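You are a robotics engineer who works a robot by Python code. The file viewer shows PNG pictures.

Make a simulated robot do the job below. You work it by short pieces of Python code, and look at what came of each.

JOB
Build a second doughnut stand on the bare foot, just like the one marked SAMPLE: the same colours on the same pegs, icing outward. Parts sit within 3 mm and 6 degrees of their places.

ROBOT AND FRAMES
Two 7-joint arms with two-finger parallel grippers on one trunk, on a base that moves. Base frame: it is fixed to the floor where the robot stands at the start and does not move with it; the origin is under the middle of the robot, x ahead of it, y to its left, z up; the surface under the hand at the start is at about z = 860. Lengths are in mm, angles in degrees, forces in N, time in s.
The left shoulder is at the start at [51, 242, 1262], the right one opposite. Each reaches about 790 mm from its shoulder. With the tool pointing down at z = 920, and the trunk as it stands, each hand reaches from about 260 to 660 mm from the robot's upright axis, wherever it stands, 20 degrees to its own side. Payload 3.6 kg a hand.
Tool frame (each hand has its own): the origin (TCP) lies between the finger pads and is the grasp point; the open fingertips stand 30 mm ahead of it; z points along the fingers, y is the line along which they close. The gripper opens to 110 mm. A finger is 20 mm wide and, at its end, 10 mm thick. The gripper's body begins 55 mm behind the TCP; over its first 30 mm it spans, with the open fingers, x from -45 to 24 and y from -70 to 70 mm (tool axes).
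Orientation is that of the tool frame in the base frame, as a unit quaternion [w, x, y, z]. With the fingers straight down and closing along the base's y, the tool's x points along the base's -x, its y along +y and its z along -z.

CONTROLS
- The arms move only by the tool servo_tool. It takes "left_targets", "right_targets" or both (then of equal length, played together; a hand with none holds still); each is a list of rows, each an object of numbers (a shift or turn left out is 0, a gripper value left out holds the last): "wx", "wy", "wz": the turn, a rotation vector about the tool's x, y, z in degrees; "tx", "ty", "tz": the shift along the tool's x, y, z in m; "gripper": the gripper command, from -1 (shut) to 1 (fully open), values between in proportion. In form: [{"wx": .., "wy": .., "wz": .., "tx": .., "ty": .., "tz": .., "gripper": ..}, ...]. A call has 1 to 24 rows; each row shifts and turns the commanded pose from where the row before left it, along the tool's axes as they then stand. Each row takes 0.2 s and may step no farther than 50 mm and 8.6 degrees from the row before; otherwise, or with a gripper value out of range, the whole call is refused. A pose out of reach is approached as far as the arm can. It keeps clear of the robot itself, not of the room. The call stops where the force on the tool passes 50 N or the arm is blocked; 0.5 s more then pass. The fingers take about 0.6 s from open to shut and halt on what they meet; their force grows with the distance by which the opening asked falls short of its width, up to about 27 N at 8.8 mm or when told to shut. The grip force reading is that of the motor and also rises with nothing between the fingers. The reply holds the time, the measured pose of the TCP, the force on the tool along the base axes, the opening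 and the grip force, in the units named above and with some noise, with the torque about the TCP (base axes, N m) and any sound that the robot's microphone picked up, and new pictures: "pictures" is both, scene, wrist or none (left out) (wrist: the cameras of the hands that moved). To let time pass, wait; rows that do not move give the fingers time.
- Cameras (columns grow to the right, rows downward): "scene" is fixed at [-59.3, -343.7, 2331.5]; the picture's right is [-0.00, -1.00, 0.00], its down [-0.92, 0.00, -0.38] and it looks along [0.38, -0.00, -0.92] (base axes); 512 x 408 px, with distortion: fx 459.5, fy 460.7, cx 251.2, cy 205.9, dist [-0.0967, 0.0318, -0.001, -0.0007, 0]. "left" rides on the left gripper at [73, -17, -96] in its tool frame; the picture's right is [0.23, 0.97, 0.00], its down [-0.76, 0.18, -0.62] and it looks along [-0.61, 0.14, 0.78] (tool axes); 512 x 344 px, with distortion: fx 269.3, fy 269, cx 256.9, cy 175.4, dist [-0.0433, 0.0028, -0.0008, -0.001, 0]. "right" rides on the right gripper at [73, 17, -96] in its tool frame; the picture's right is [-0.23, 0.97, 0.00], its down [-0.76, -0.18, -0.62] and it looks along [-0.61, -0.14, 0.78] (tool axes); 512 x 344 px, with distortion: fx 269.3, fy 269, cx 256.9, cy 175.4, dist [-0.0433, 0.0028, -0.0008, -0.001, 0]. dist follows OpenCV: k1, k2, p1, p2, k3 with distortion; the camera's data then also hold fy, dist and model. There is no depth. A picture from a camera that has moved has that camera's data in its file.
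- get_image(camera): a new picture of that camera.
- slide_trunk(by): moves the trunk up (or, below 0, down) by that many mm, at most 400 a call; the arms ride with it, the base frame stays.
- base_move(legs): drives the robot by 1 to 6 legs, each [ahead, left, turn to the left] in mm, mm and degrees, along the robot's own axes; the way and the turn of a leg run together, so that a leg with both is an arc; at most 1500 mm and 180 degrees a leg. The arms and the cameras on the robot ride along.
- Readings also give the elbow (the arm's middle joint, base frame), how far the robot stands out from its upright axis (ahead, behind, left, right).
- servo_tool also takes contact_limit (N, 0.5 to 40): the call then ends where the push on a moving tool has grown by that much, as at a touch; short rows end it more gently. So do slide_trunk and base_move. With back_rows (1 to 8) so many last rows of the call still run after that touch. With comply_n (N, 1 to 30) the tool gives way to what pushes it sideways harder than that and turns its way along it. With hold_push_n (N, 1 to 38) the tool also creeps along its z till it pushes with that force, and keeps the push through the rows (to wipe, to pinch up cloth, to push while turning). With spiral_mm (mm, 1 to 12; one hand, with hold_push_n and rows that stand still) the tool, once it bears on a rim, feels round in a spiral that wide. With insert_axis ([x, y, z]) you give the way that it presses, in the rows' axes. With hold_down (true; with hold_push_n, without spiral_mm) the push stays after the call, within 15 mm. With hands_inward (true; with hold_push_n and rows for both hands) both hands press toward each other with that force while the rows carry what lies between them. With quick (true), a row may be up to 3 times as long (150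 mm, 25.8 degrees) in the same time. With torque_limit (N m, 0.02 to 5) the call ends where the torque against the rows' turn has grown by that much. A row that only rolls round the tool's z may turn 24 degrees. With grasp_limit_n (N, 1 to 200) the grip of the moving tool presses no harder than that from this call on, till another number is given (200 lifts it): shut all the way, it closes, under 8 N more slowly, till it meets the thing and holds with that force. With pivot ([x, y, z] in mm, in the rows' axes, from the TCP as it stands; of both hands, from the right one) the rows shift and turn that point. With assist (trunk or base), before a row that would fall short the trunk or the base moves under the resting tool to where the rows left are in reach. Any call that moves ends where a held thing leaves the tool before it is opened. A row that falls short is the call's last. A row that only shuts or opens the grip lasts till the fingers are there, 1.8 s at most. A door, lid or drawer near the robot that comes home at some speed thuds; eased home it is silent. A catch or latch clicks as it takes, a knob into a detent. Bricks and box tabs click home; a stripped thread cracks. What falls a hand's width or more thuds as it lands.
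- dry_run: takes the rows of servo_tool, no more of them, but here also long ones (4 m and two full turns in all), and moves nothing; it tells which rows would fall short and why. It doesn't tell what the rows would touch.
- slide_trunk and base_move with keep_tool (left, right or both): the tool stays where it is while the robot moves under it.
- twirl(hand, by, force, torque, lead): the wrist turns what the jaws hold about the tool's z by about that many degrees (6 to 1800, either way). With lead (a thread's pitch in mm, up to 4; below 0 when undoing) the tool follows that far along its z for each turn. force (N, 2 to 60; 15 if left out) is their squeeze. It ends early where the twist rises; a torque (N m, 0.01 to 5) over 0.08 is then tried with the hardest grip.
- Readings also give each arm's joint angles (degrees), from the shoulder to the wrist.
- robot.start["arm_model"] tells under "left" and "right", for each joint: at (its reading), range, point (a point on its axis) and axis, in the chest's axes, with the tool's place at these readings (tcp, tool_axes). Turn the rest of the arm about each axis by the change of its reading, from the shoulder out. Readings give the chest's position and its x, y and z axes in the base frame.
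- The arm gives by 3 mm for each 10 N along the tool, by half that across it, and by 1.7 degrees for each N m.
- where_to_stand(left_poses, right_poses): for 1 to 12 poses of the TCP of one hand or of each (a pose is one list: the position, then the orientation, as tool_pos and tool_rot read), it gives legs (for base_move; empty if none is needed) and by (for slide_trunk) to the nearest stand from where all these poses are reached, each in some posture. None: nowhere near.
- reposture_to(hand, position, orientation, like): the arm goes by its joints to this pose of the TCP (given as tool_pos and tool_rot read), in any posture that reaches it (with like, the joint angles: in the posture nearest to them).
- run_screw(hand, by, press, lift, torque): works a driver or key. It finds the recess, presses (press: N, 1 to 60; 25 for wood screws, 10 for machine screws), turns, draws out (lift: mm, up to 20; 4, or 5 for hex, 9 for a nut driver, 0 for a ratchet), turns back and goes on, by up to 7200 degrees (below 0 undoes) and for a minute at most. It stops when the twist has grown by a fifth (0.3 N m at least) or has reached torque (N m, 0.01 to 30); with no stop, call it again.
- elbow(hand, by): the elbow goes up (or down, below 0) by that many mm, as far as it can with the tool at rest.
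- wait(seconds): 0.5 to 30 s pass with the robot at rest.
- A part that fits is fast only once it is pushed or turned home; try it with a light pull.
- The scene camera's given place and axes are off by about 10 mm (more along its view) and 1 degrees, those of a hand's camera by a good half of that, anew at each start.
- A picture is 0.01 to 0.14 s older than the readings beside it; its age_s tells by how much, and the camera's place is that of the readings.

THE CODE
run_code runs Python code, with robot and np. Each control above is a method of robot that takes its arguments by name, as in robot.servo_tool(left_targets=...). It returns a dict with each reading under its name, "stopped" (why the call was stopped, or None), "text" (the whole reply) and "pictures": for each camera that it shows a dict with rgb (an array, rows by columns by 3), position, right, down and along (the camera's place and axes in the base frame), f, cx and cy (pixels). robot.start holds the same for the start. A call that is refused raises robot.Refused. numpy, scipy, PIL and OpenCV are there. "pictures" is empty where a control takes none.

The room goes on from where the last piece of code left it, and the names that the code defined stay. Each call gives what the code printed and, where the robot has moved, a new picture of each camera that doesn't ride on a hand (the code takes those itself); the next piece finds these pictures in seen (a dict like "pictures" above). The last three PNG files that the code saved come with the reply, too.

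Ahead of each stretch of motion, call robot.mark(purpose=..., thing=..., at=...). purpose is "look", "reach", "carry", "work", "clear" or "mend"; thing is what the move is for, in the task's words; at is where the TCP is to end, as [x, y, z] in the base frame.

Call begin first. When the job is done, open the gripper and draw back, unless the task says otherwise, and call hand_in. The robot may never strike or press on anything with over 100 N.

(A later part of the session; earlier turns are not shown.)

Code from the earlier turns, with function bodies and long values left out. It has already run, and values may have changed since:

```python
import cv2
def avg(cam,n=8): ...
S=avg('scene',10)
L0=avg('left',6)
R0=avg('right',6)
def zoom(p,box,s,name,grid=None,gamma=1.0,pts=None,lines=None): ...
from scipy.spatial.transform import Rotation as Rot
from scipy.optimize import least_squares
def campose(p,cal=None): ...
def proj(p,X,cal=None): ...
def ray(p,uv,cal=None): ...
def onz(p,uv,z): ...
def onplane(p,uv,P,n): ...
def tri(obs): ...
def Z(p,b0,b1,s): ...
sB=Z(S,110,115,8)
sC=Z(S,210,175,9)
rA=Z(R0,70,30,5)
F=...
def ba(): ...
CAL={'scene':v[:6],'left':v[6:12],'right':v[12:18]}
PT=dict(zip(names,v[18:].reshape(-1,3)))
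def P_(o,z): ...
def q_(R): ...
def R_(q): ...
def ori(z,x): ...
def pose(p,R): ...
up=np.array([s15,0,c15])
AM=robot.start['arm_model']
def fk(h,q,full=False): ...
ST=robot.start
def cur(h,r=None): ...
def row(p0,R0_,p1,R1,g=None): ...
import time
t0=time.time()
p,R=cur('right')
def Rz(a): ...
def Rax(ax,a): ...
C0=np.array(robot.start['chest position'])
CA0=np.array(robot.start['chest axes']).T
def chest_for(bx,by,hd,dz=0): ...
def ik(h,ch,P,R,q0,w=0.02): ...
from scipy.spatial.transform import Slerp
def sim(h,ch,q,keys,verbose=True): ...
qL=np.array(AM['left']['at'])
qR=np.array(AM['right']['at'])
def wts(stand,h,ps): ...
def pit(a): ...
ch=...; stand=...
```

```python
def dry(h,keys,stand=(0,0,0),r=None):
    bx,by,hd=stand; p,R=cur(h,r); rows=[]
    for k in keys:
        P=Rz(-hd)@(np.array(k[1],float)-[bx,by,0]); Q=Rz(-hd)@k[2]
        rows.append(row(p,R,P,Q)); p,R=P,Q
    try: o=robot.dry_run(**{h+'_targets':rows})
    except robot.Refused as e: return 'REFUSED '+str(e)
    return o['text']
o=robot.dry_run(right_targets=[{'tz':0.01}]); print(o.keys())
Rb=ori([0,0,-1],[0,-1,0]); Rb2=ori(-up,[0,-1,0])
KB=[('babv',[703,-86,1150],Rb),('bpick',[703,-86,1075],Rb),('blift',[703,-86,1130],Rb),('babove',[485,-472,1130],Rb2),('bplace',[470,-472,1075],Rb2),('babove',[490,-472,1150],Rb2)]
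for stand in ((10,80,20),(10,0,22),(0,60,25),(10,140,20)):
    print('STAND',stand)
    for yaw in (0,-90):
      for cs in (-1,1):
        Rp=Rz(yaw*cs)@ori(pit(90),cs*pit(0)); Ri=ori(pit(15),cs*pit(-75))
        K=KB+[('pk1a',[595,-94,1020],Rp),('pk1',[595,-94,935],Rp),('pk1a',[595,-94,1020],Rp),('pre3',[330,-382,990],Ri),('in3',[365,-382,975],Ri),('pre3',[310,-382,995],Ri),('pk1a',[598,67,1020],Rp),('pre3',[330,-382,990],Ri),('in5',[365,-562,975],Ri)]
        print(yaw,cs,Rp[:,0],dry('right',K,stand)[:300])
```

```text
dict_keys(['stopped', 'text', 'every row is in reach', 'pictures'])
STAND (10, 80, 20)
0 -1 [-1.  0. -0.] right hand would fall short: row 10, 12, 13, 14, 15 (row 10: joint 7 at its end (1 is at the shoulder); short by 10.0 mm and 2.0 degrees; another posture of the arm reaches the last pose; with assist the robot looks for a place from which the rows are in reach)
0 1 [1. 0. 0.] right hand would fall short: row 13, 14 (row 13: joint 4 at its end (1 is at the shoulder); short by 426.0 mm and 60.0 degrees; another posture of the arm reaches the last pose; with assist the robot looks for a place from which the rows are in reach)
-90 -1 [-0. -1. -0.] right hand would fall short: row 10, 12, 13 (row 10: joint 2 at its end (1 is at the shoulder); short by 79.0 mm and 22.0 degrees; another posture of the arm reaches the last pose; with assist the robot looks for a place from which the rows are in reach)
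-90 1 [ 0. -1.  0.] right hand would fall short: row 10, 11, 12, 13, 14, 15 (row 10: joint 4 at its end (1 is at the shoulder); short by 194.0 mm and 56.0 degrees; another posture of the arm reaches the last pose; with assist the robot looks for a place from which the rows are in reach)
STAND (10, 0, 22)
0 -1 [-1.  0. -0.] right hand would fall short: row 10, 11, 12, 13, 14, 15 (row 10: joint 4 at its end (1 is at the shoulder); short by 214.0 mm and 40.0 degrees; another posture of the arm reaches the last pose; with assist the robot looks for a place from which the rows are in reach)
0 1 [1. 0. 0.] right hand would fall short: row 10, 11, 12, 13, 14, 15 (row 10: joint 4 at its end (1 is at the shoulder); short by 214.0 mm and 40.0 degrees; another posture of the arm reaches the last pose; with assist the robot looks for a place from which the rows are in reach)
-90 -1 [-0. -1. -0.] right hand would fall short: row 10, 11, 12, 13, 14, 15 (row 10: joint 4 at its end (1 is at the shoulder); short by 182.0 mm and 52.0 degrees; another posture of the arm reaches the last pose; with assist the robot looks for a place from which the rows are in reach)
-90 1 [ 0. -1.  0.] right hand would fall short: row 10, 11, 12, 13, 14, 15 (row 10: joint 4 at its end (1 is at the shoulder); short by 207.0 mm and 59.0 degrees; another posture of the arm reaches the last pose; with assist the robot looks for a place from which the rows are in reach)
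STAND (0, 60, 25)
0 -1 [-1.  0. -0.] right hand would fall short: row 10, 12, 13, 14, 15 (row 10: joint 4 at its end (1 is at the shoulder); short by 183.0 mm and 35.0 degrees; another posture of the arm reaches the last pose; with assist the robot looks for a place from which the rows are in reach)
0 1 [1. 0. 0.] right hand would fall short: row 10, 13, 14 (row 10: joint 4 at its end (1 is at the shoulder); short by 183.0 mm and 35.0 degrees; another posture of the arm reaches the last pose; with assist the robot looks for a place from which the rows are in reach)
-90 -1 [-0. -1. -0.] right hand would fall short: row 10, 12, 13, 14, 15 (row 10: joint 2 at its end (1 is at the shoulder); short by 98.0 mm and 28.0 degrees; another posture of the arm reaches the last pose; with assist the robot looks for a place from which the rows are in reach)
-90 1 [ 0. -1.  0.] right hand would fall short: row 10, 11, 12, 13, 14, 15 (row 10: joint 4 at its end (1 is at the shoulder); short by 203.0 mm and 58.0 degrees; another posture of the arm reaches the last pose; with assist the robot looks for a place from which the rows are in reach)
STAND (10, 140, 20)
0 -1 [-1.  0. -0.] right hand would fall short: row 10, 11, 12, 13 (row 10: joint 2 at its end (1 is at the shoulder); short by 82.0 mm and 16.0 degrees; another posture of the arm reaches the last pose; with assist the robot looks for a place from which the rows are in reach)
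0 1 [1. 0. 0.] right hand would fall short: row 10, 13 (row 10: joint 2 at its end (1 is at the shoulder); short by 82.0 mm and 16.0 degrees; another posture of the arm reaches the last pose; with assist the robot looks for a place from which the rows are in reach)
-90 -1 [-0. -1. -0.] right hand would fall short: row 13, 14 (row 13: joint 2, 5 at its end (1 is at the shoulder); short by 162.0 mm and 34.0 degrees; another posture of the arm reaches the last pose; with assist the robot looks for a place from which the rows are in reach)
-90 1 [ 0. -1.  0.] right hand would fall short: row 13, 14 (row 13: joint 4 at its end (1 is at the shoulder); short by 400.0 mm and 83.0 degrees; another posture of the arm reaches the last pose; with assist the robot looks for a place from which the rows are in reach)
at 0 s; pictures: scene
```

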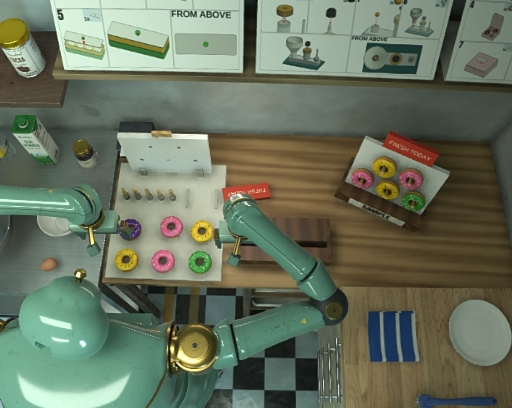

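```python
def wpath(p0,R0_,p1,R1,n,sh=None,lift=0):
    """poses from 0 (excl) to 1; wrist goes on an arc round the shoulder's upright"""
    p0=np.array(p0,float);p1=np.array(p1,float)
    sl=Slerp([0,1],Rot.from_matrix([R0_,R1])); w0=p0-190*R0_[:,2]; w1=p1-190*R1[:,2]; out=[]
    for t in np.linspace(0,1,n+1)[1:]:
        R=sl(t).as_matrix(); w=w0+(w1-w0)*t
        if sh is not None:
            a=complex(*(w0-sh)[:2]); b=complex(*(w1-sh)[:2]); c=(abs(a)+(abs(b)-abs(a))*t)*np.exp(1j*(np.angle(a)+np.angle(b/a)*t)); w[:2]=sh[:2]+[c.real,c.imag]
        w[2]+=lift*np.sin(np.pi*t)
        out.append(('v',w+190*R[:,2],R))
    return out
def chest_for(bx,by,hd,dz=0):
    return Rz(hd)@(C0+np.array([-0.36*dz,0,dz]))+np.array([bx,by,0]), Rz(hd)@Rax([0,1,0],-dz*0.046)@CA0
def dry(h,keys,stand=None,r=None):
    p,R=cur(h,r); rows=[]
    if stand is not None:
        c,A=chest_for(*stand); rr=r or ST; M=np.array(rr['chest axes']).T@A.T; c1=np.array(rr['chest position'])
    for k in keys:
        P,Q=np.array(k[1],float),k[2]
        if stand is not None: P=M@(P-c)+c1; Q=M@Q
        rows.append(row(p,R,P,Q)); p,R=P,Q
    try: o=robot.dry_run(**{h+'_targets':rows})
    except robot.Refused as e: return 'REFUSED '+str(e)
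    return o['text'].replace(' (1 is at the shoulder)','').replace('; with assist the robot looks for a place from which the rows are in reach','').replace('hand would fall short','')
def shoulder(h,stand):
    c,A=chest_for(*stand); return A@np.array(AM[h]['point'][1])+c
for stand in ((0,130,0,0),(0,130,0,-150),(0,100,12,-100),(10,110,20,0),(-40,100,0,-220)):
    sh=shoulder('right',stand); print('STAND',stand,sh)
    for th,yaw in ((0,0),(0,60),(20,0),(30,-90),(30,90),(40,-90),(40,90)):
      for cs in (-1,1):
        Rp=Rz(yaw)@ori(pit(90+th),cs*pit(th)); Ri=ori(pit(15+th),cs*pit(th-75))
        K=[('b',[490,-472,1150],Rb2),('pk',[595,-94,990],Rp)]+wpath([595,-94,990],Rp,[350,-562,985],Ri,4,sh,30)+[('b',[315,-562,995],Ri)]+wpath([315,-562,995],Ri,[598,67,990],Rp,4,sh,30)+[('pk',[598,67,930],Rp)]+wpath([598,67,990],Rp,[315,-382,995],Ri,4,sh,30)
        print(th,yaw,cs,dry('right',K,stand)[:120])
```

```text
he arm reac
30 90 1 right : row 1, 2, 3, 4, 5, 6, 7, 8, 9, 10, 11, 12, 13 (row 1: the arm is stretched; short by 8.0 mm and 2.0 degrees; ano
40 -90 -1 right : row 1, 2 (row 1: the arm is stretched; short by 8.0 mm and 2.0 degrees; another posture of the arm reaches the l
40 -90 1 right : row 1, 6, 7, 8 (row 1: the arm is stretched; short by 8.0 mm and 2.0 degrees; another posture of the arm reaches
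40 90 -1 right : row 1, 11, 12, 13 (row 1: the arm is stretched; short by 8.0 mm and 2.0 degrees; another posture of the arm reac
40 90 1 right : row 1, 2, 3, 4, 5, 6, 7, 8, 9, 10, 11, 12, 13 (row 1: the arm is stretched; short by 8.0 mm and 2.0 degrees; ano
STAND (0, 130, 0, -150) [ 105.53 -111.5  1109.31]
0 0 -1 right : row 1, 2, 16 (row 1: joint 1, 3, 5 at its end; short by 174.0 mm and 49.0 degrees; another posture of the arm re
0 0 1 right : row 1, 2, 5, 6, 7, 8, 16 (row 1: joint 1, 3, 5 at its end; short by 174.0 mm and 49.0 degrees; another posture o
0 60 -1 right : row 1, 2, 16 (row 1: joint 1, 3, 5 at its end; short by 174.0 mm and 49.0 degrees; another posture of the arm re
0 60 1 right : row 1, 2, 4, 5, 6, 8, 9, 10 (row 1: joint 1, 3, 5 at its end; short by 174.0 mm and 49.0 degrees; another postur
20 0 -1 right : row 1, 2 (row 1: joint 1, 3, 5 at its end; short by 174.0 mm and 49.0 degrees; another posture of the arm reache
20 0 1 right : row 1, 2, 5, 6, 7, 8 (row 1: joint 1, 3, 5 at its end; short by 174.0 mm and 49.0 degrees; another posture of th
30 -90 -1 right : row 1, 2, 3 (row 1: joint 1, 3, 5 at its end; short by 174.0 mm and 49.0 degrees; another posture of the arm rea
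30 -90 1 right : row 1, 2, 6, 7 (row 1: joint 1, 3, 5 at its end; short by 174.0 mm and 49.0 degrees; another posture of the arm 
30 90 -1 right : row 1, 2 (row 1: joint 1, 3, 5 at its end; short by 174.0 mm and 49.0 degrees; another posture of the arm reache
30 90 1 right : row 1, 2 (row 1: joint 1, 3, 5 at its end; short by 174.0 mm and 49.0 degrees; another posture of the arm reache
40 -90 -1 right : row 1, 2, 3, 4 (row 1: joint 1, 3, 5 at its end; short by 174.0 mm and 49.0 degrees; another posture of the arm 
40 -90 1 right : row 1, 2 (row 1: joint 1, 3, 5 at its end; short by 174.0 mm and 49.0 degrees; another posture of the arm reache
40 90 -1 right : row 1, 2 (row 1: joint 1, 3, 5 at its end; short by 174.0 mm and 49.0 degrees; another posture of the arm reache
40 90 1 right : row 1, 2 (row 1: joint 1, 3, 5 at its end; short by 174.0 mm and 49.0 degrees; another posture of the arm reache
STAND (0, 100, 12, -100) [ 135.97 -117.99 1160.09]
0 0 -1 right : row 1, 2, 7, 16 (row 1: joint 1, 5 at its end; short by 234.0 mm and 55.0 degrees; another posture of the arm re
0 0 1 right : row 1, 2, 5, 6, 7, 8, 9, 16 (row 1: joint 1, 5 at its end; short by 234.0 mm and 55.0 degrees; another posture o
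0 60 -1 right : row 1, 2, 7, 16 (row 1: joint 1, 5 at its end; short by 234.0 mm and 55.0 degrees; another posture of the arm re
0 60 1 right : row 1, 2, 4, 5, 6, 8, 9, 10 (row 1: joint 1, 5 at its end; short by 234.0 mm and 55.0 degrees; another posture o
20 0 -1 right : row 1, 2, 16 (row 1: joint 1, 5 at its end; short by 234.0 mm and 55.0 degrees; another posture of the arm reach
20 0 1 right : row 1, 2, 6, 7, 8, 16 (row 1: joint 1, 5 at its end; short by 234.0 mm and 55.0 degrees; another posture of the 
30 -90 -1 right : row 1, 2, 16 (row 1: joint 1, 5 at its end; short by 234.0 mm and 55.0 degrees; another posture of the arm reach
30 -90 1 right : row 1, 2, 6, 16 (row 1: joint 1, 5 at its end; short by 234.0 mm and 55.0 degrees; another posture of the arm re
30 90 -1 right : row 1, 2, 16 (row 1: joint 1, 5 at its end; short by 234.0 mm and 55.0 degrees; another posture of the arm reach
30 90 1 right : row 1, 2, 8, 9, 16 (row 1: joint 1, 5 at its end; short by 234.0 mm and 55.0 degrees; another posture of the arm
40 -90 -1 right : row 1, 2, 16 (row 1: joint 1, 5 at its end; short by 234.0 mm and 55.0 degrees; another posture of the arm reach
40 -90 1 right : row 1, 2, 16 (row 1: joint 1, 5 at its end; short by 234.0 mm and 55.0 degrees; another posture of the arm reach
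40 90 -1 right : row 1, 2, 16 (row 1: joint 1, 5 at its end; short by 234.0 mm and 55.0 degrees; another posture of the arm reach
40 90 1 right : row 1, 2, 16 (row 1: joint 1, 5 at its end; short by 234.0 mm and 55.0 degrees; another posture of the arm reach
STAND (10, 110, 20, 0) [ 141.32  -99.2  1261.64]
0 0 -1 right : row 6, 7, 8, 16 (row 6: joint 2, 5 at its end; short by 23.0 mm and 3.0 degrees; another posture of the arm reac
0 0 1 right : row 5, 6, 7, 8, 9, 16 (row 5: joint 7 at its end; short by 114.0 mm and 14.0 degrees; another posture of the arm
0 60 -1 right : row 6, 7, 8 (row 6: joint 2, 5 at its end; short by 29.0 mm and 4.0 degrees; another posture of the arm reaches 
0 60 1 right : row 3, 4, 5, 6, 7, 8, 9, 10, 14, 15, 16 (row 3: joint 7 at its end; short by 19.0 mm and 3.0 degrees; another po
20 0 -1 right : row 16 (row 16: joint 2 at its end; short by 31.0 mm and 5.0 degrees; another posture of the arm reaches the las
20 0 1 right : row 5, 6, 7, 8, 9, 16 (row 5: joint 7 at its end; short by 55.0 mm and 7.0 degrees; another posture of the arm r
30 -90 -1 right : row 2, 12, 16 (row 2: joint 6 at its end; short by 407.0 mm and 169.0 degrees; another posture of the arm reache
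30 -90 1 right : row 6, 7, 8 (row 6: joint 7 at its end; short by 67.0 mm and 18.0 degrees; another posture of the arm reaches th
30 90 -1 right : row 16 (row 16: joint 2 at its end; short by 8.0 mm and 2.0 degrees; another posture of the arm reaches the last
30 90 1 right : row 3, 4, 5, 6, 7, 8, 9, 10 (row 3: joint 7 at its end; short by 21.0 mm and 4.0 degrees; another posture of the
40 -90 -1 right : row 2, 3, 11, 12, 13 (row 2: joint 5 at its end; short by 344.0 mm and 141.0 degrees; another posture of the arm
40 -90 1 right : row 6, 7, 8 (row 6: joint 1, 7 at its end; short by 41.0 mm and 12.0 degrees; another posture of the arm reaches
40 90 -1 every row is in reach
40 90 1 right : row 2, 3, 4, 5, 6, 7, 8, 9, 10 (row 2: joint 6 at its end; short by 407.0 mm and 169.0 degrees; another posture 
STAND (-40, 100, 0, -220) [  90.49 -141.5  1038.25]
0 0 -1 right : row 1, 2 (row 1: joint 1, 5 at its end; short by 256.0 mm and 64.0 degrees; another posture of the arm reaches t
0 0 1 right : row 1, 2, 6, 7, 8 (row 1: joint 1, 5 at its end; short by 256.0 mm and 64.0 degrees; another posture of the arm 
0 60 -1 right : row 1, 2 (row 1: joint 1, 5 at its end; short by 256.0 mm and 64.0 degrees; another posture of the arm reaches t
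0 60 1 right : row 1, 2 (row 1: joint 1, 5 at its end; short by 256.0 mm and 64.0 degrees; another posture of the arm reaches t
20 0 -1 right : row 1, 2, 3, 11, 12 (row 1: joint 1, 5 at its end; short by 256.0 mm and 64.0 degrees; another posture of the ar
20 0 1 right : row 1, 2, 3, 11, 12 (row 1: joint 1, 5 at its end; short by 256.0 mm and 64.0 degrees; another posture of the ar
30 -90 -1 right : row 1, 2, 3 (row 1: joint 1, 5 at its end; short by 256.0 mm and 64.0 degrees; another posture of the arm reache
30 -90 1 right : row 1, 2 (row 1: joint 1, 5 at its end; short by 256.0 mm and 64.0 degrees; another posture of the arm reaches t
30 90 -1 right : row 1, 2 (row 1: joint 1, 5 at its end; short by 256.0 mm and 64.0 degrees; another posture of the arm reaches t
30 90 1 right : row 1, 2, 5, 6, 7, 8, 9, 11, 12, 14, 15, 16 (row 1: joint 1, 5 at its end; short by 256.0 mm and 64.0 degrees; a
40 -90 -1 right : row 1, 2, 3, 4 (row 1: joint 1, 5 at its end; short by 256.0 mm and 64.0 degrees; another posture of the arm rea
40 -90 1 right : row 1, 2 (row 1: joint 1, 5 at its end; short by 256.0 mm and 64.0 degrees; another posture of the arm reaches t
40 90 -1 right : row 1, 2, 11, 12 (row 1: joint 1, 5 at its end; short by 256.0 mm and 64.0 degrees; another posture of the arm r
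40 90 1 right : row 1, 2, 4, 5, 6, 7, 8, 9, 11, 12, 13, 14, 15, 16 (row 1: joint 1, 5 at its end; short by 256.0 mm and 64.0 deg
at 0 s; pictures: scene
```

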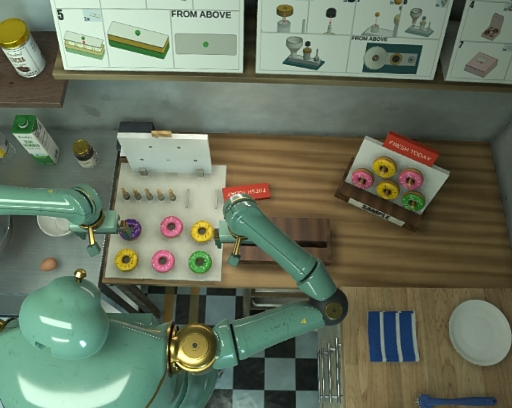

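```python
RbL=ori([0,0,-1],[0,1,0]); RbL2=ori(-up,[0,1,0])
KL=[('babv',[703,-86,1150],RbL),('bpick',[703,-86,1075],RbL),('blift',[703,-86,1130],RbL),('b',[600,-300,1170],RbL),('babove',[485,-472,1130],RbL2),('bplace',[470,-472,1075],RbL2),('babove',[490,-472,1150],RbL2),('s',[630,-330,1150],RbL),('s',[610,-349,890],RbL)]
for stand in ((10,-250,-25,0),(10,-300,-25,0),(20,-330,-22,0),(0,-280,-35,0),(0,-200,-45,0)):
    print(stand,shoulder('left',stand),shoulder('right',stand)); print('  ',dry('left',KL,stand)[:200])
    print('  ',[wts(stand[:3],'left',[k]) for k in (KL[1],KL[4],KL[5],KL[8])])
    print('  ',dry('right',[('a',[495,-472,1165],Rb2),('a',[485,-472,1135],Rb2)],stand)[:200])
for stand in ((-75,-225,-30,-200),(-100,-225,-40,-200),(-120,-260,-30,-200),(-100,-200,-50,-150)):
    sh=shoulder('left',stand); print('STAND',stand,sh)
    for th,yaw in ((0,0),(20,0)):
      for cs in (-1,1):
        Rp=Rz(yaw)@ori(pit(90+th),cs*pit(th)); Ri=ori(pit(15+th),cs*pit(th-75))
        K=[('b',[550,-200,1000],RbL),('pk',[595,-94,990],Rp)]+wpath([595,-94,990],Rp,[350,-562,985],Ri,4,sh,30)+[('b',[315,-562,995],Ri)]+wpath([315,-562,995],Ri,[598,67,990],Rp,4,sh,30)+[('pk',[598,67,930],Rp)]+wpath([598,67,990],Rp,[315,-382,995],Ri,4,sh,30)
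        print(th,yaw,cs,dry('left',K,stand)[:120])
```

```text
(10, -250, -25, 0) [ 159.22  -52.67 1261.64] [ -45.07 -490.79 1261.64]
   every row is in reach
   ['legs: [[0.0, 75.0, 0.0], [0.0, 0.0, -15.0]] by: 0.0', 'legs: [[75.0, -75.0, 0.0]] by: 0.0', 'legs: [[75.0, -75.0, 0.0]] by: 0.0', 'legs: [] by: -200.0']
   every row is in reach
(10, -300, -25, 0) [ 159.22 -102.67 1261.64] [ -45.07 -540.79 1261.64]
   every row is in reach
   ['legs: [[0.0, 75.0, 0.0], [0.0, 0.0, -15.0]] by: 0.0', 'legs: [[0.0, 0.0, -15.0]] by: 0.0', 'legs: [[0.0, 0.0, -15.0]] by: 0.0', 'legs: [] by: -200.0']
   every row is in reach
(20, -330, -22, 0) [ 158.68 -125.13 1261.64] [ -22.39 -573.34 1261.64]
   every row is in reach
   ['legs: [[0.0, 75.0, 0.0], [0.0, 0.0, -15.0]] by: 0.0', 'legs: [[0.0, 0.0, -15.0]] by: 0.0', 'legs: [] by: -100.0', 'legs: [] by: -100.0']
   every row is in reach
(0, -280, -35, 0) [ 181.21 -111.58 1261.64] [ -96.05 -507.57 1261.64]
   every row is in reach
   ['legs: [[0.0, 75.0, 0.0]] by: 0.0', 'legs: [[0.0, 0.0, -15.0]] by: 0.0', 'legs: [] by: -100.0', 'legs: [] by: -100.0']
   right : row 1, 2 (row 1: the arm would meet the other arm; short by 60.0 mm and 14.0 degrees; no clear posture reaches the last pose from here; it does with the base 71.0 mm ahead and 71.0 to the left
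(0, -200, -45, 0) [ 207.71  -65.61 1261.64] [-134.1  -407.43 1261.64]
   every row is in reach
   ['legs: [[0.0, 75.0, 0.0]] by: 0.0', 'legs: [[0.0, 0.0, -15.0]] by: 0.0', 'legs: [[0.0, 0.0, -15.0]] by: 0.0', 'legs: [] by: -100.0']
   right : row 1, 2 (row 1: the arm is stretched; short by 102.0 mm and 25.0 degrees; no clear posture reaches the last pose from here; it does with the base 141.0 mm ahead and 141.0 to the left and the 
STAND (-75, -225, -30, -200) [ 152.78  -77.19 1058.55]
0 0 -1 left : row 6, 7, 8, 16 (row 6: joint 2, 7 at its end; short by 36.0 mm and 4.0 degrees; the last pose is in reach with t
0 0 1 left : row 7, 16 (row 7: joint 2, 6 at its end; short by 22.0 mm and 0.0 degrees; the last pose is in reach with the tru
20 0 -1 left : row 2, 3, 11, 12, 16 (row 2: joint 5 at its end; short by 35.0 mm and 28.0 degrees; another posture of the arm re
20 0 1 left : row 2, 3, 11, 12 (row 2: joint 5 at its end; short by 32.0 mm and 26.0 degrees; another posture of the arm reache
STAND (-100, -225, -40, -200) [ 149.99 -118.99 1058.55]
0 0 -1 left : row 6, 7, 16 (row 6: joint 2, 7 at its end; short by 17.0 mm and 2.0 degrees; another posture of the arm reaches 
0 0 1 every row is in reach
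20 0 -1 left : row 2, 3, 11, 12, 16 (row 2: joint 3, 5 at its end; short by 35.0 mm and 28.0 degrees; another posture of the arm
20 0 1 left : row 2, 3, 11, 12 (row 2: joint 3, 5 at its end; short by 30.0 mm and 26.0 degrees; another posture of the arm rea
STAND (-120, -260, -30, -200) [ 107.78 -112.19 1058.55]
0 0 -1 left : row 6, 7, 16 (row 6: joint 2, 7 at its end; short by 12.0 mm and 2.0 degrees; another posture of the arm reaches 
0 0 1 every row is in reach
20 0 -1 left : row 2, 3, 11 (row 2: joint 5 at its end; short by 34.0 mm and 28.0 degrees; another posture of the arm reaches th
20 0 1 left : row 2, 3, 11 (row 2: joint 5 at its end; short by 35.0 mm and 29.0 degrees; another posture of the arm reaches th
STAND (-100, -200, -50, -150) [ 153.14 -125.35 1109.31]
0 0 -1 left : row 6, 7, 8, 15, 16 (row 6: joint 3, 7 at its end; short by 74.0 mm and 10.0 degrees; another posture of the arm 
0 0 1 every row is in reach
20 0 -1 left : row 2, 11, 16 (row 2: joint 1, 3, 5 at its end; short by 10.0 mm and 8.0 degrees; the last pose is in reach with 
20 0 1 left : row 5, 6, 7, 8, 11, 16 (row 5: joint 1, 2 at its end; short by 13.0 mm and 2.0 degrees; another posture of the ar
at 0 s; pictures: scene
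```

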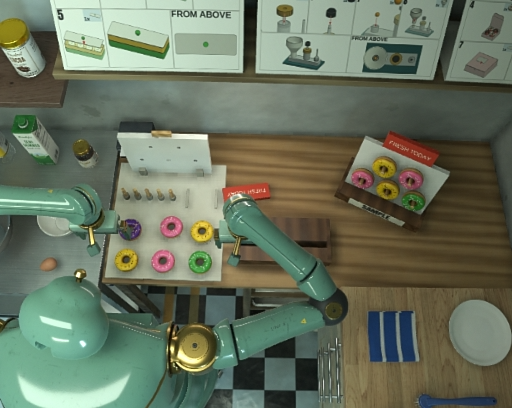

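```python
def show(r,hs=('left','right')):
    global ST
    ST=r
    print('stopped:',r['stopped'],'t',r.get('time_s'))
    for h in hs:
        if h+'_tool_pos' in r:
            print(h,r[h+'_tool_pos'],r[h+'_tool_rot'],'F',r[h+'_wrist_force'],'T',r[h+'_ft_torque'],'w',r[h+'_gripper_width'],r[h+'_finger_force'],'q',r[h+'_joint angles'],'el',r[h+'_elbow'])
robot.mark(purpose='reach',thing='board of the doughnut stand',at=[343,-394,1196])
r=robot.base_move(legs=[[61,-285,-21]]); print(r['text']); ST=r
def avg(cam,n=5):
    ps=[robot.get_image(camera=cam)['pictures'][cam] for _ in range(n)]
    p=dict(ps[-1]); p['rgbf']=np.mean([q['rgb'].astype(float) for q in ps],0); p['rgb']=p['rgbf'].round().astype(np.uint8); p['cam']=cam
    for k in ('position','right','down','along'): p[k]=np.mean([q[k] for q in ps],0)
    return p
S1=avg('scene',8); L1=avg('left'); R1=avg('right')
zoom(L1,None,2.5,'l.png',20,0.7,pts=proj(L1,np.array([PT[k] for k in PT if k[:4] in('sign','slot','foot','matB','brdB')]))); zoom(R1,None,2.5,'r.png',20,0.7,pts=proj(R1,np.array([PT[k] for k in PT if k[:4] in('sign','slot','foot','labT','labB','sfoo','sbrd')])))
zoom(S1,(210,175,345,295),9,'s.png',10,0.65)
```

```text
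time_s: 2.8
left_tool_pos: [336.6, -403.4, 1195.7]
left_tool_rot: [0.001, 0.188, 0.982, 0.0]
left_wrist_force: [-0.6, -0.6, -0.8]
left_ft_torque: [0.01, -0.01, 0.0]
left_gripper_width: 109.9
left_finger_force: 0.0
left_joint angles: [122.8, 17.8, -95.4, 110.7, 147.5, -101.5, 121.8]
left_elbow: [420.3, -125.4, 1399.8]
right_tool_pos: [182.3, -733.3, 1190.2]
right_tool_rot: [-0.001, 0.188, 0.982, 0.0]
right_wrist_force: [-0.1, -0.1, 0.6]
right_ft_torque: [-0.02, 0.03, -0.01]
right_gripper_width: 109.9
right_finger_force: 0.1
right_joint angles: [92.1, 76.6, -61.1, 127.7, 163.0, -143.9, 110.8]
right_elbow: [-55.7, -849.1, 1271.2]
trunk travel left (down, up): [-377.0, 386.0]
robot x, y, heading: [1.7, -292.4, -21.7]
stands out: [410.0, 318.0, 365.0, 609.0]
chest position: [32.7, -307.2, 1263.7]
chest axes: [[0.9254, -0.3687, -0.0876], [0.3701, 0.929, -0.0003], [0.0815, -0.0321, 0.9962]]
at 3 s; pictures: scene, l.png, r.png, s.png
```

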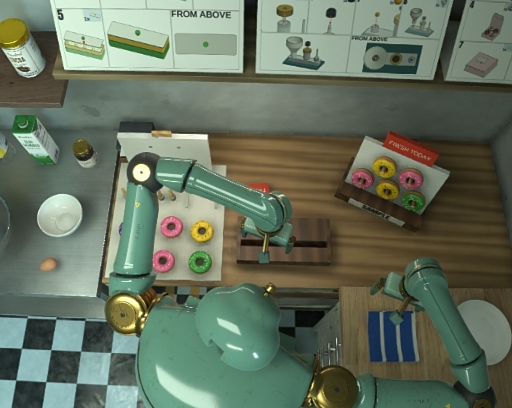

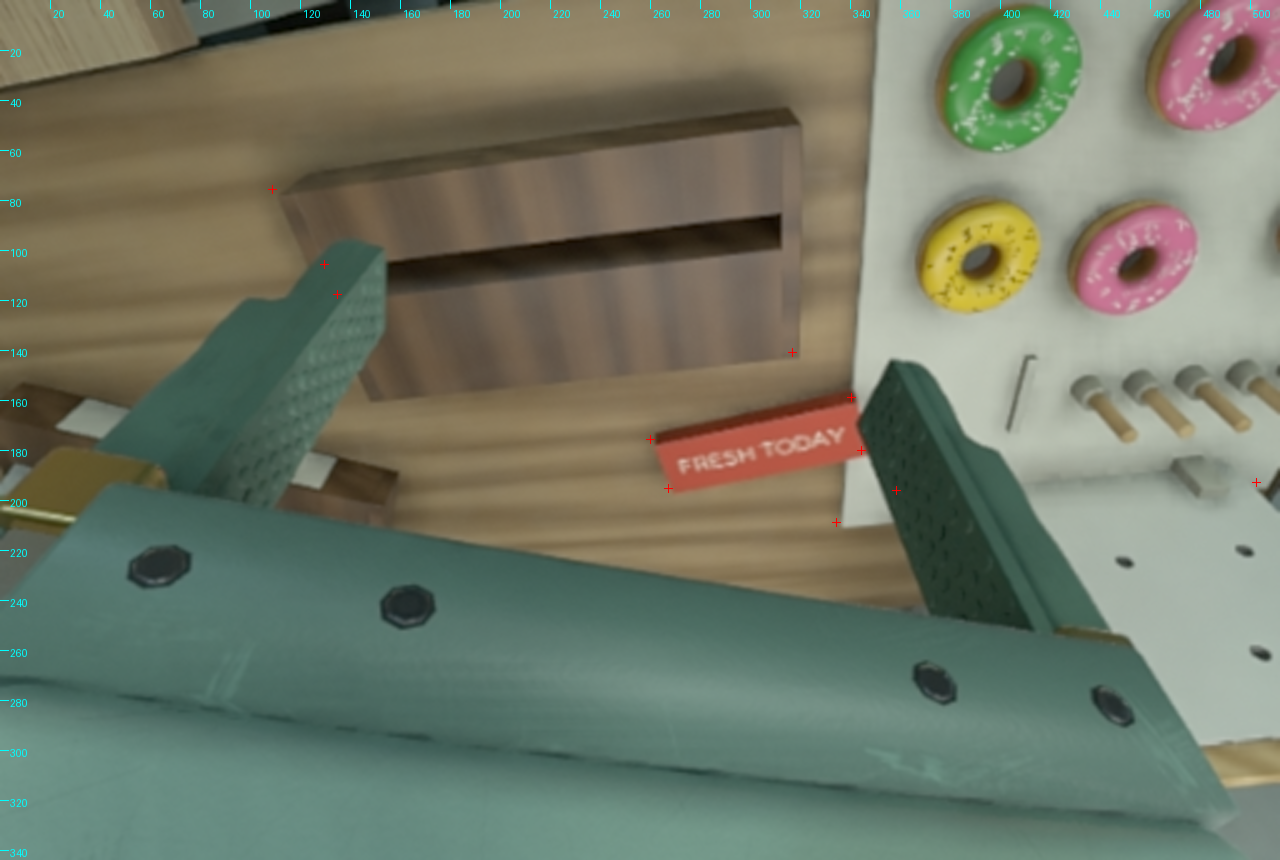

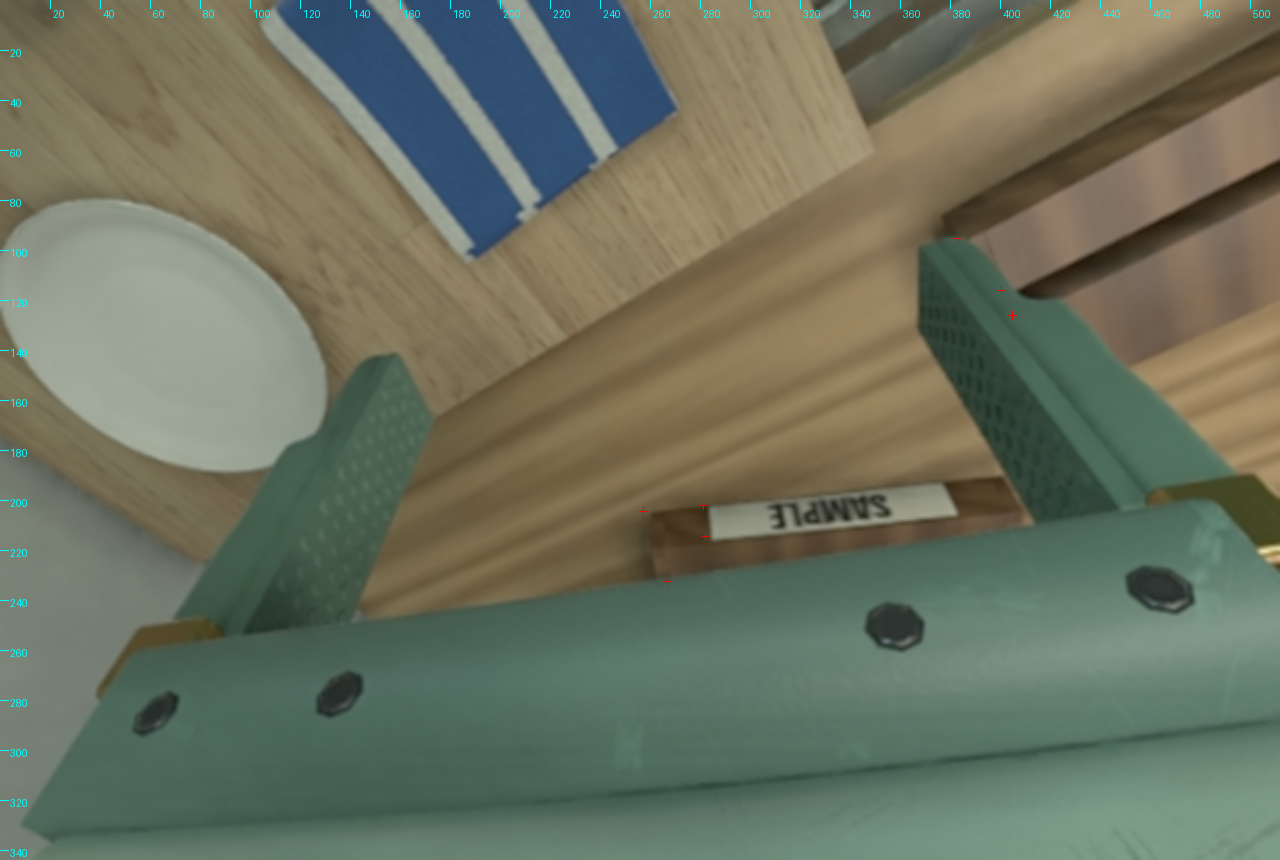

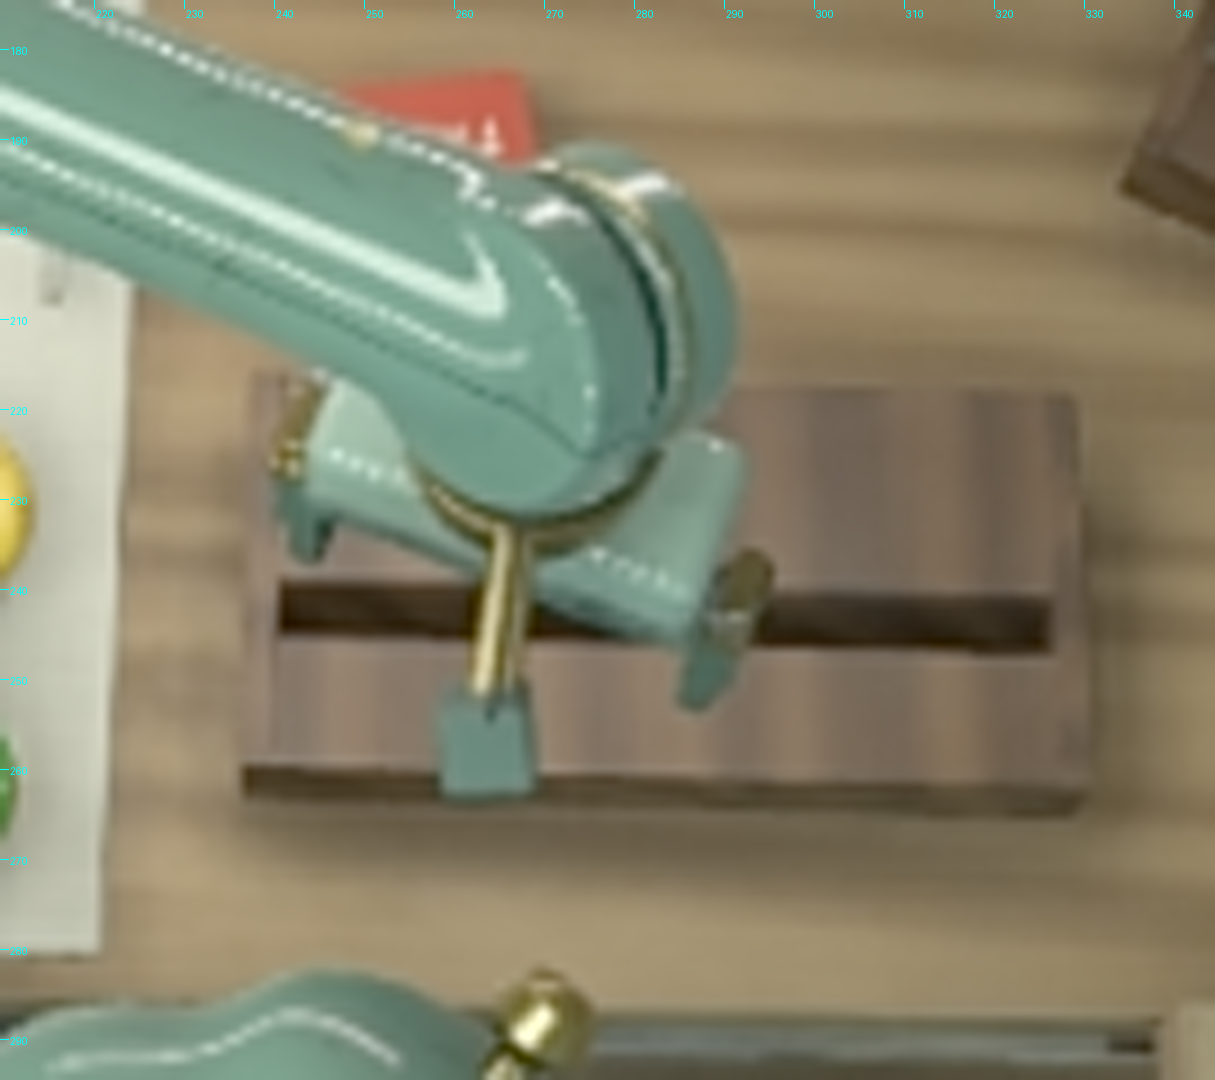

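```python
from scipy.interpolate import PchipInterpolator, CubicSpline
from scipy.spatial.transform import RotationSpline
def G(w): return float(np.clip(w/55.-1,-1,1))
def ang(A,B): return np.degrees(np.linalg.norm(Rot.from_matrix(A.T@B).as_rotvec()))
def plan(h,keys,step=42,astep=7.8,n=None,start=None):
    """smooth list of poses through keys [(P,R),...]"""
    p,R=start or cur(h); Ps=[p]+[np.array(k[-2],float) for k in keys]; Rs=[R]+[k[-1] for k in keys]
    d=[max(np.linalg.norm(Ps[i+1]-Ps[i])/step,ang(Rs[i],Rs[i+1])/astep,1e-3) for i in range(len(keys))]
    t=np.r_[0,np.cumsum(d)]; fp=PchipInterpolator(t,np.array(Ps)); fr=Slerp(t,Rot.from_matrix(Rs))
    m=n or max(1,int(np.ceil(t[-1]+(0.8 if t[-1]>2 else 0))))
    while True:
        w=np.ones(m)
        if m>2: w[0]=w[-1]=0.6
        u=np.clip(np.cumsum(w)/w.sum()*t[-1],0,t[-1]); out=[(fp(x),fr(x).as_matrix()) for x in u]
        a=[(p,R)]+out
        if all(np.linalg.norm(a[i+1][0]-a[i][0])<49.5 and ang(a[i][1],a[i+1][1])<8.5 for i in range(m)): return out
        m+=1
def torows(h,ps,w=None,gat=0):
    p,R=cur(h); rows=[]
    for i,(P,Q) in enumerate(ps):
        rows.append(row(p,R,P,Q,G(w) if (w is not None and i>=gat) else None)); p,R=P,Q
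    return rows
def go(h,keys,w=None,gat=0,step=42,astep=7.8,check=True,n=None,quiet=False,**kw):
    ps=plan(h,keys,step,astep,n); rows=torows(h,ps,w,gat)
    if check and len(rows)<=24:
        t=robot.dry_run(**{h+'_targets':rows})['text']
        if 'every row' not in t: print('NOT RUN:',t); raise RuntimeError('dry run')
    for i in range(0,len(rows),24):
        r=robot.servo_tool(**{h+'_targets':rows[i:i+24]},**kw)
        if r['stopped']: break
    show(r,() if quiet else (h,)); p,R=cur(h); print('  rows',len(rows),'miss',p-ps[-1][0],round(ang(R,ps[-1][1]),2),[l for l in r['text'].split('\n') if 'sound' in l or 'heard' in l])
    return r
YAW=-1.35
Rw=Rz(YAW); ex=Rw[:,0]; ey=Rw[:,1]; ez=np.array([0,0,1.])
def down(a): return ori([0,0,-1],[np.cos(np.radians(a)),np.sin(np.radians(a)),0])
robot.mark(purpose='reach',thing='board of the doughnut stand',at=[703,-86,1075])
r=go('left',[([575,-150,1195],down(132))],w=70)
L2=avg('left'); S2=avg('scene',6)
zoom(L2,None,2.8,'l.png',20,0.8)
```

```text
stopped: None t 5.4
left [574.0, -150.5, 1195.2] [-0.002, 0.409, 0.913, -0.001] F [0.4, -0.4, 0.0] T [-0.02, 0.0, -0.01] w 69.9 0.0 q [111.3, 57.6, -90.0, 93.2, 146.6, -129.6, 57.0] el [403.4, 71.4, 1316.8]
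  rows 10 miss [-1.  -0.5  0.2] 0.37 []
at 5 s; pictures: scene, l.png
```

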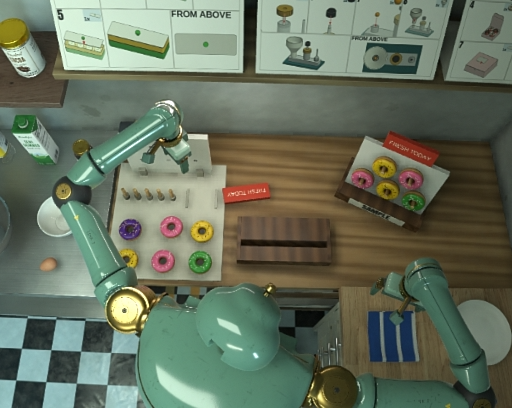

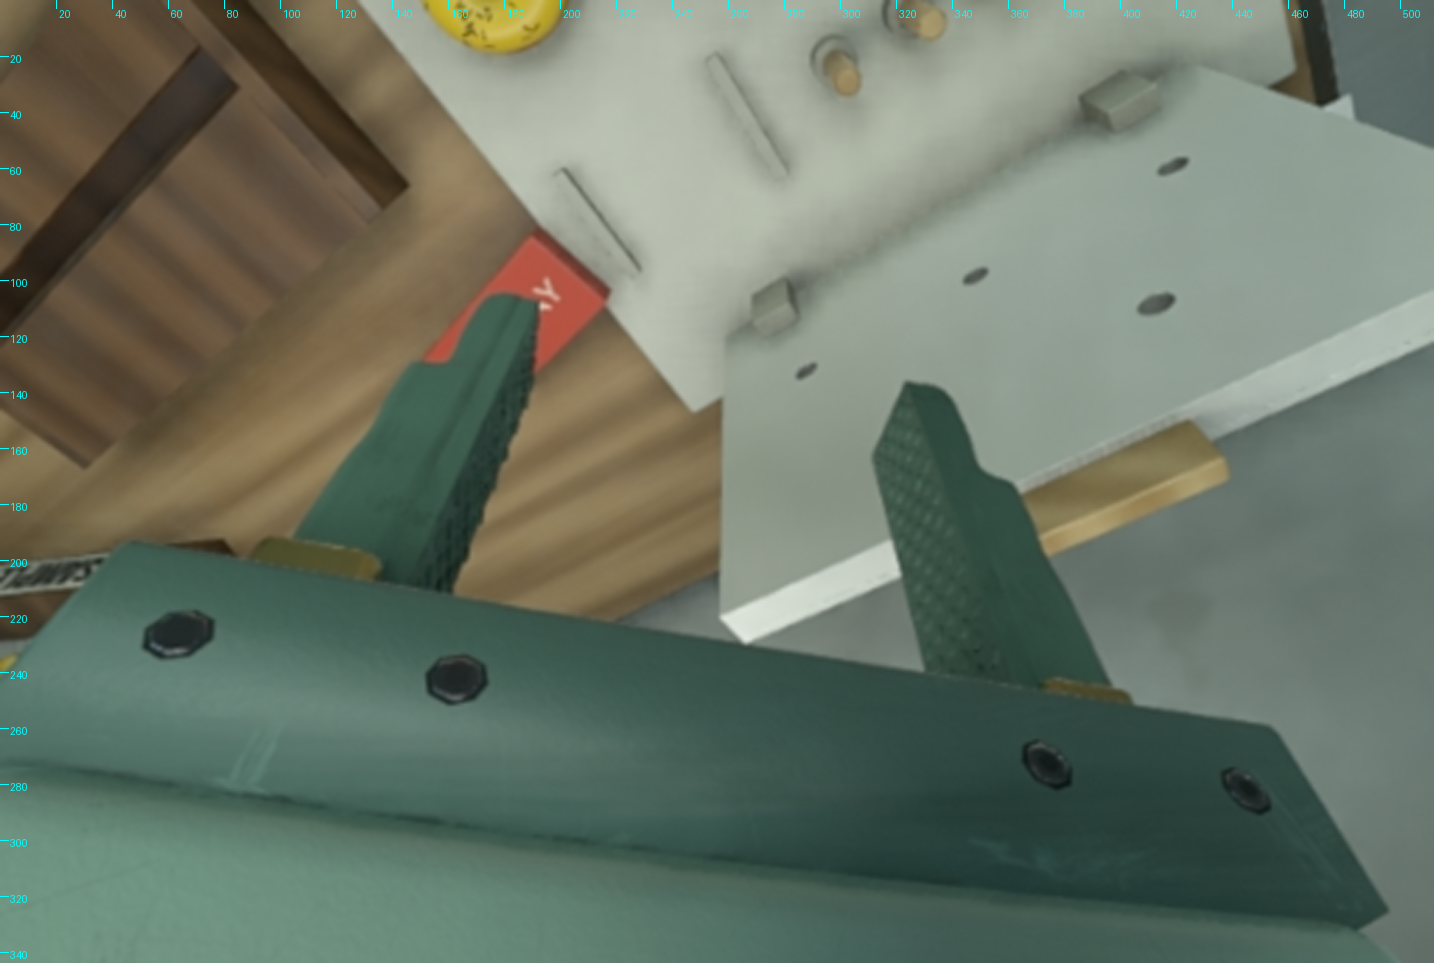

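```python
for p,st in ((S,None),(S1,None),(S2,None),(L0,0),(R0,0),(L1,1),(R1,1),(L2,1)): p['st']=st
IM=dict(S=S,S1=S1,S2=S2,L0=L0,R0=R0,L1=L1,R1=R1,L2=L2)
for k,p in IM.items(): p['name']=k
PRI={}  # name -> (prior, sigma)
def par(n,v,s): PRI[n]=(np.atleast_1d(np.array(v,float)),np.ones(np.size(v))*np.array(s,float)); M[n]=PRI[n][0].copy()
M={}
par('scene',np.zeros(6),[7,7,14,.7,.7,.7]); par('left',np.zeros(6),[4,4,6,.4,.4,.4]); par('right',np.zeros(6),[4,4,6,.4,.4,.4])
for k in ('scene','left','right'): M[k]=CAL[k].copy()
par('st0',[0,0,0],[5,5,.5]); par('tz',[857],5)
par('foot',[434,-474,-1.35,896],20); par('footd',[302,150,-26,21,282],20)   # L,W,slot front,slot width,slot length
par('brd',[694,-86,862,0,0,-1.35],[20,20,20,.3,2,3]); par('brdd',[280,230,18,93,178,90],20); par('ten',[60,10,14],10)
par('sign',[609,-349,6.8,876],20); par('signd',[158,55],20)
par('mat',[518,-82,-1.35,421,381,860],20)
def campose(p,cal=None):
    cal=cal or M; c=cal[p['cam']]
    if 'R0' not in p:
        U,_,Vt=np.linalg.svd(np.array([p['right'],p['down'],p['along']]).T); p['R0']=U@Vt
    R=p['R0']; o=p['position']+R@c[:3]; R=R@cv2.Rodrigues(np.radians(c[3:6]))[0]
    k='st%s'%p.get('st')
    if k in cal:
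        s=cal[k]; Q=cv2.Rodrigues(np.radians([0,0,s[2]]))[0]; c0=np.array([0,-200,0.]); o=Q@(o-c0)+c0+[s[0],s[1],0]; R=Q@R
    return o,R
def rv(v): return cv2.Rodrigues(np.radians(np.array(v,float)))[0]
def boardpts(m,o,R,pre='b'):
    W,H,T,h1,h2,dy=m['brdd']; tw,tt,th=m['ten']; V={}
    for sn,s in (('L',1),('R',-1)):
        for fn,x,xt in (('F',0,T/2-tt/2),('B',T,T/2+tt/2)):
            V[fn+sn+'0']=[x,s*W/2,0]; V[fn+sn+'1']=[x,s*W/2,H]; V['t'+fn+sn+'0']=[xt,s*tw/2,H]; V['t'+fn+sn+'1']=[xt,s*tw/2,H+th]
    for i,(y,z) in enumerate(((dy/2,h2),(-dy/2,h2),(dy,h1),(0,h1),(-dy,h1))): V['h%d'%(i+1)]=[0,y,z]
    return {pre+k:o+R@np.array(v) for k,v in V.items()}
EXTRA=[]
def model(m):
    V={}
    x,y,a,z=m['foot']; L,W,sf,sw,sl=m['footd']; R=rv([0,0,a]); o=np.array([x,y,0]); tz=m['tz'][0]
    x,y,a,zs=m['sign']; Ls,Hs=m['signd']; Rs=rv([0,0,a]); os_=np.array([x,y,0])
    x,y,a,Lm,Wm,zm=m['mat']; Rm=rv([0,0,a]); om=np.array([x,y,0])
    for sn,s in (('L',1),('R',-1)):
        for fn,f in (('F',-1),('B',1)):
            V['f'+fn+sn+'1']=o+R@[f*W/2,s*L/2,z]; V['f'+fn+sn+'0']=o+R@[f*W/2,s*L/2,tz]; V['sl'+fn+sn]=o+R@[sf+(sw if f>0 else 0),s*sl/2,z]
            V['s'+fn+sn+'1']=os_+Rs@[f*Hs/2,s*Ls/2,zs]; V['s'+fn+sn+'0']=os_+Rs@[f*Hs/2,s*Ls/2,tz]; V['m'+fn+sn]=om+Rm@[f*Lm/2,s*Wm/2,zm]
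    V.update(boardpts(m,m['brd'][:3],rv(m['brd'][3:])))
    for k in m:
        if k.startswith('P_'): V[k[2:]]=m[k]
    for f in EXTRA: V.update(f(m))
    return V
PO=[]; EO={}
def po(n,o,s=0.6): PO.append((n,o[0],o[1],s))
ren=dict(matBL='mBL',matBR='mBR',matFL='mFL',signFarL='sBL1',signFarR='sBR1',signNearR='sFR1',signNearL='sFL1',footFRt='fFR1',slotBR='slBR',slotFR='slFR',footBLt='fBL1',brdBR='bFR0')
for k in F:
    if k[0]=='d': continue
    if k not in ren: par('P_'+k,PT[k],100)
    for o in F[k]: po(ren.get(k,k),o)
l1=Z(L1,0,0,2.5); r1=Z(R1,0,0,2.5); l2=Z(L2,0,0,2.8); s1=Z(S1,210,175,9)
for k,o in [('fFL1',rA(1050,141)),('fFL0',rA(1043,101)),('slFL',rA(1038,317)),('slBL',rA(1048,383)),('fBR1',sC(1078,396)),('mFR',sC(100,953)),('slFL',s1(279,634)),('slBL',s1(279,581)),('fFL1',s1(242,765)),
 ('bFL1',sB(56,183)),('bFR1',sB(782,198)),('bBR1',sB(782,155)),('bBL1',sB(62,143)),('bh1',sB(325,256)),('bh2',sB(550,262)),('bh3',sB(255,357)),('bh4',sB(468,361)),('bh5',sB(684,365)),('btBL1',sB(330,122)),('btBR1',sB(493,127)),
 ('fFR1',l1(280,196)),('fFL1',l1(802,125)),('fFL0',l1(790,108)),('fBL1',l1(799,357)),('fBR1',l1(370,401)),('slFL',l1(781,213)),('slBL',l1(781,247)),('sFR1',l1(656,445)),('sBR1',l1(673,492)),('mBR',l1(842,527)),('peg5',l1(1129,434)),('peg4',l1(1186,430)),('peg3',l1(1243,425)),('bh5',l1(1124,562)),('bh4',l1(1244,551)),('bh2',l1(1260,653)),('labTR',l1(55,429)),('labBR',l1(83,397)),('sfootBR',l1(23,383)),
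 ('labTR',r1(711,541)),('labBR',r1(708,507)),('sfootBR',r1(650,512)),('fFR0',r1(942,216)),
 ('slFL',l2(199,46)),('slBL',l2(239,89)),('fBL0',l2(410,186)),('fBL1',l2(374,217)),('fBR1',l2(87,469)),('sFL1',l2(531,236)),('sBL1',l2(604,305)),('mBR',l2(693,412)),('mBL',l2(1296,71)),('peg5',l2(846,82)),('peg4',l2(931,26)),('bh5',l2(806,371)),('bh4',l2(975,276)),('bh3',l2(1173,166)),('bh1',l2(1156,304)),('bFR1',l2(719,617)),('bBR1',l2(744,643)),('btFL0',l2(1190,420)),('btFL1',l2(1226,456)),('btBL1',l2(1229,479)),('bFL0',l2(1197,63))]: po(k,o)
RX=[]
def undist(p,uv):
    K=np.array([[p['f'],0,p['cx']],[0,p['fy'],p['cy']],[0,0,1.]])
    n=cv2.undistortPointsIter(np.array(uv,float).reshape(-1,1,2),K,np.array(p['dist'],float),None,None,(3,50,1e-9))[:,0]
    return np.c_[n,np.ones(len(n))]
def fit(free=None,imgs=None,verbose=True):
    keys=free or list(M); sz=[len(M[k]) for k in keys]; ix=np.r_[0,np.cumsum(sz)]
    po_=[o for o in PO if imgs is None or o[1]['name'] in imgs]; eo_={k:v for k,v in EO.items() if imgs is None or k[0] in imgs}
    un=[undist(o[1],o[2])[0] for o in po_]
    used={o[1]['name'] for o in po_}|{k[0] for k in eo_}
    def res(v,rep=False):
        m=dict(M); m.update({k:v[ix[i]:ix[i+1]] for i,k in enumerate(keys)}); V=model(m); cp={k:campose(IM[k],m) for k in used}
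        r=[]; 
        for (n,p,uv,s),u in zip(po_,un):
            o,R=cp[p['name']]; q=(V[n]-o)@R; e=(q[:2]/q[2]-u[:2])*p['f']; r.append(e/s)
            if rep and np.abs(e).max()>1: print('  pt',n,p['name'],e)
        for (im,a,b),(U,s) in eo_.items():
            o,R=cp[im]; nn=np.cross((V[a]-o)@R,(V[b]-o)@R); e=U@nn/np.hypot(nn[0],nn[1])*IM[im]['f']; r.append(e/s)
            if rep and np.abs(e).max()>.6: print('  edge',im,a,b,e)
        r=np.concatenate(r); r=np.sign(r)*np.sqrt(4*np.log1p(r*r/4))
        return np.concatenate([r]+[(m[k]-PRI[k][0])/PRI[k][1] for k in keys]+[np.atleast_1d(f(m,V)) for f in RX])
    s=least_squares(res,np.concatenate([M[k] for k in keys]),method='lm',x_scale='jac')
    sd=np.sqrt(np.diag(np.linalg.pinv(s.jac.T@s.jac)))
    if verbose: res(s.x,True); print('cost',round(s.cost,1),len(s.fun))
    for i,k in enumerate(keys):
        M[k]=s.x[ix[i]:ix[i+1]].copy()
        if verbose: print(k,M[k],'+-',sd[ix[i]:ix[i+1]])
fit()
```

```text
pt bh5 L1 [-53.31   0.54]
  pt bh4 L1 [-55.06   0.8 ]
  pt bh2 L1 [-63.36   0.33]
  pt fBL1 L2 [ 2.98 -1.84]
cost 85.3 301
scene [ 2.17 -2.41 16.04  0.54  0.76 -0.49] +- [5.04 5.68 5.95 0.22 0.18 0.16]
left [ 0.53 -3.09 -2.95 -0.38 -0.27 -0.2 ] +- [2.23 2.35 3.14 0.15 0.13 0.14]
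right [-0.58 -1.87 -0.44 -0.47 -0.46 -0.16] +- [2.39 2.62 3.18 0.22 0.15 0.16]
st0 [ 0.23 -0.4   0.03] +- [1.91 2.49 0.13]
tz [859.49] +- [2.96]
foot [ 434.13 -474.03   -1.25  901.64] +- [1.97 1.79 0.17 2.84]
footd [303.31 148.91 -26.65  21.55 279.79] +- [1.17 0.75 0.51 0.57 1.18]
brd [692.38 -88.35 869.43   0.28  -0.4   -1.46] +- [2.41 2.36 3.75 0.2  0.43 0.3 ]
brdd [283.42 229.01  17.92  84.93 171.69  91.65] +- [1.6  2.44 1.04 1.68 2.22 0.68]
ten [62.21  9.43 20.48] +- [1.23 0.91 0.8 ]
sign [ 606.39 -350.97    7.44  883.67] +- [1.9  1.79 0.39 3.15]
signd [156.46  54.24] +- [0.95 0.89]
mat [516.74 -86.89  -1.21 417.39 376.75 867.7 ] +- [2.51 2.59 0.2  1.97 1.72 3.46]
P_peg1 [595.89  61.41 929.66] +- [5.19 3.24 6.67]
P_peg2 [594.    21.18 930.73] +- [2.83 2.93 3.53]
P_peg3 [593.   -18.6  931.07] +- [2.61 2.77 3.34]
P_peg4 [592.36 -58.31 930.54] +- [2.34 2.54 3.3 ]
P_peg5 [591.   -98.09 930.02] +- [2.26 2.42 3.25]
P_labTR [ 494.61 -885.71  899.21] +- [2.07 2.4  3.38]
P_labBR [ 492.2  -884.66  862.3 ] +- [2.15 2.46 3.53]
P_sfootBR [ 473.13 -933.51  857.35] +- [2.2  2.68 3.56]
P_sbrdBR [ 520.3  -941.46  901.87] +- [2.48 3.66 4.12]
at 5 s; pictures: none, as the robot has not moved
```

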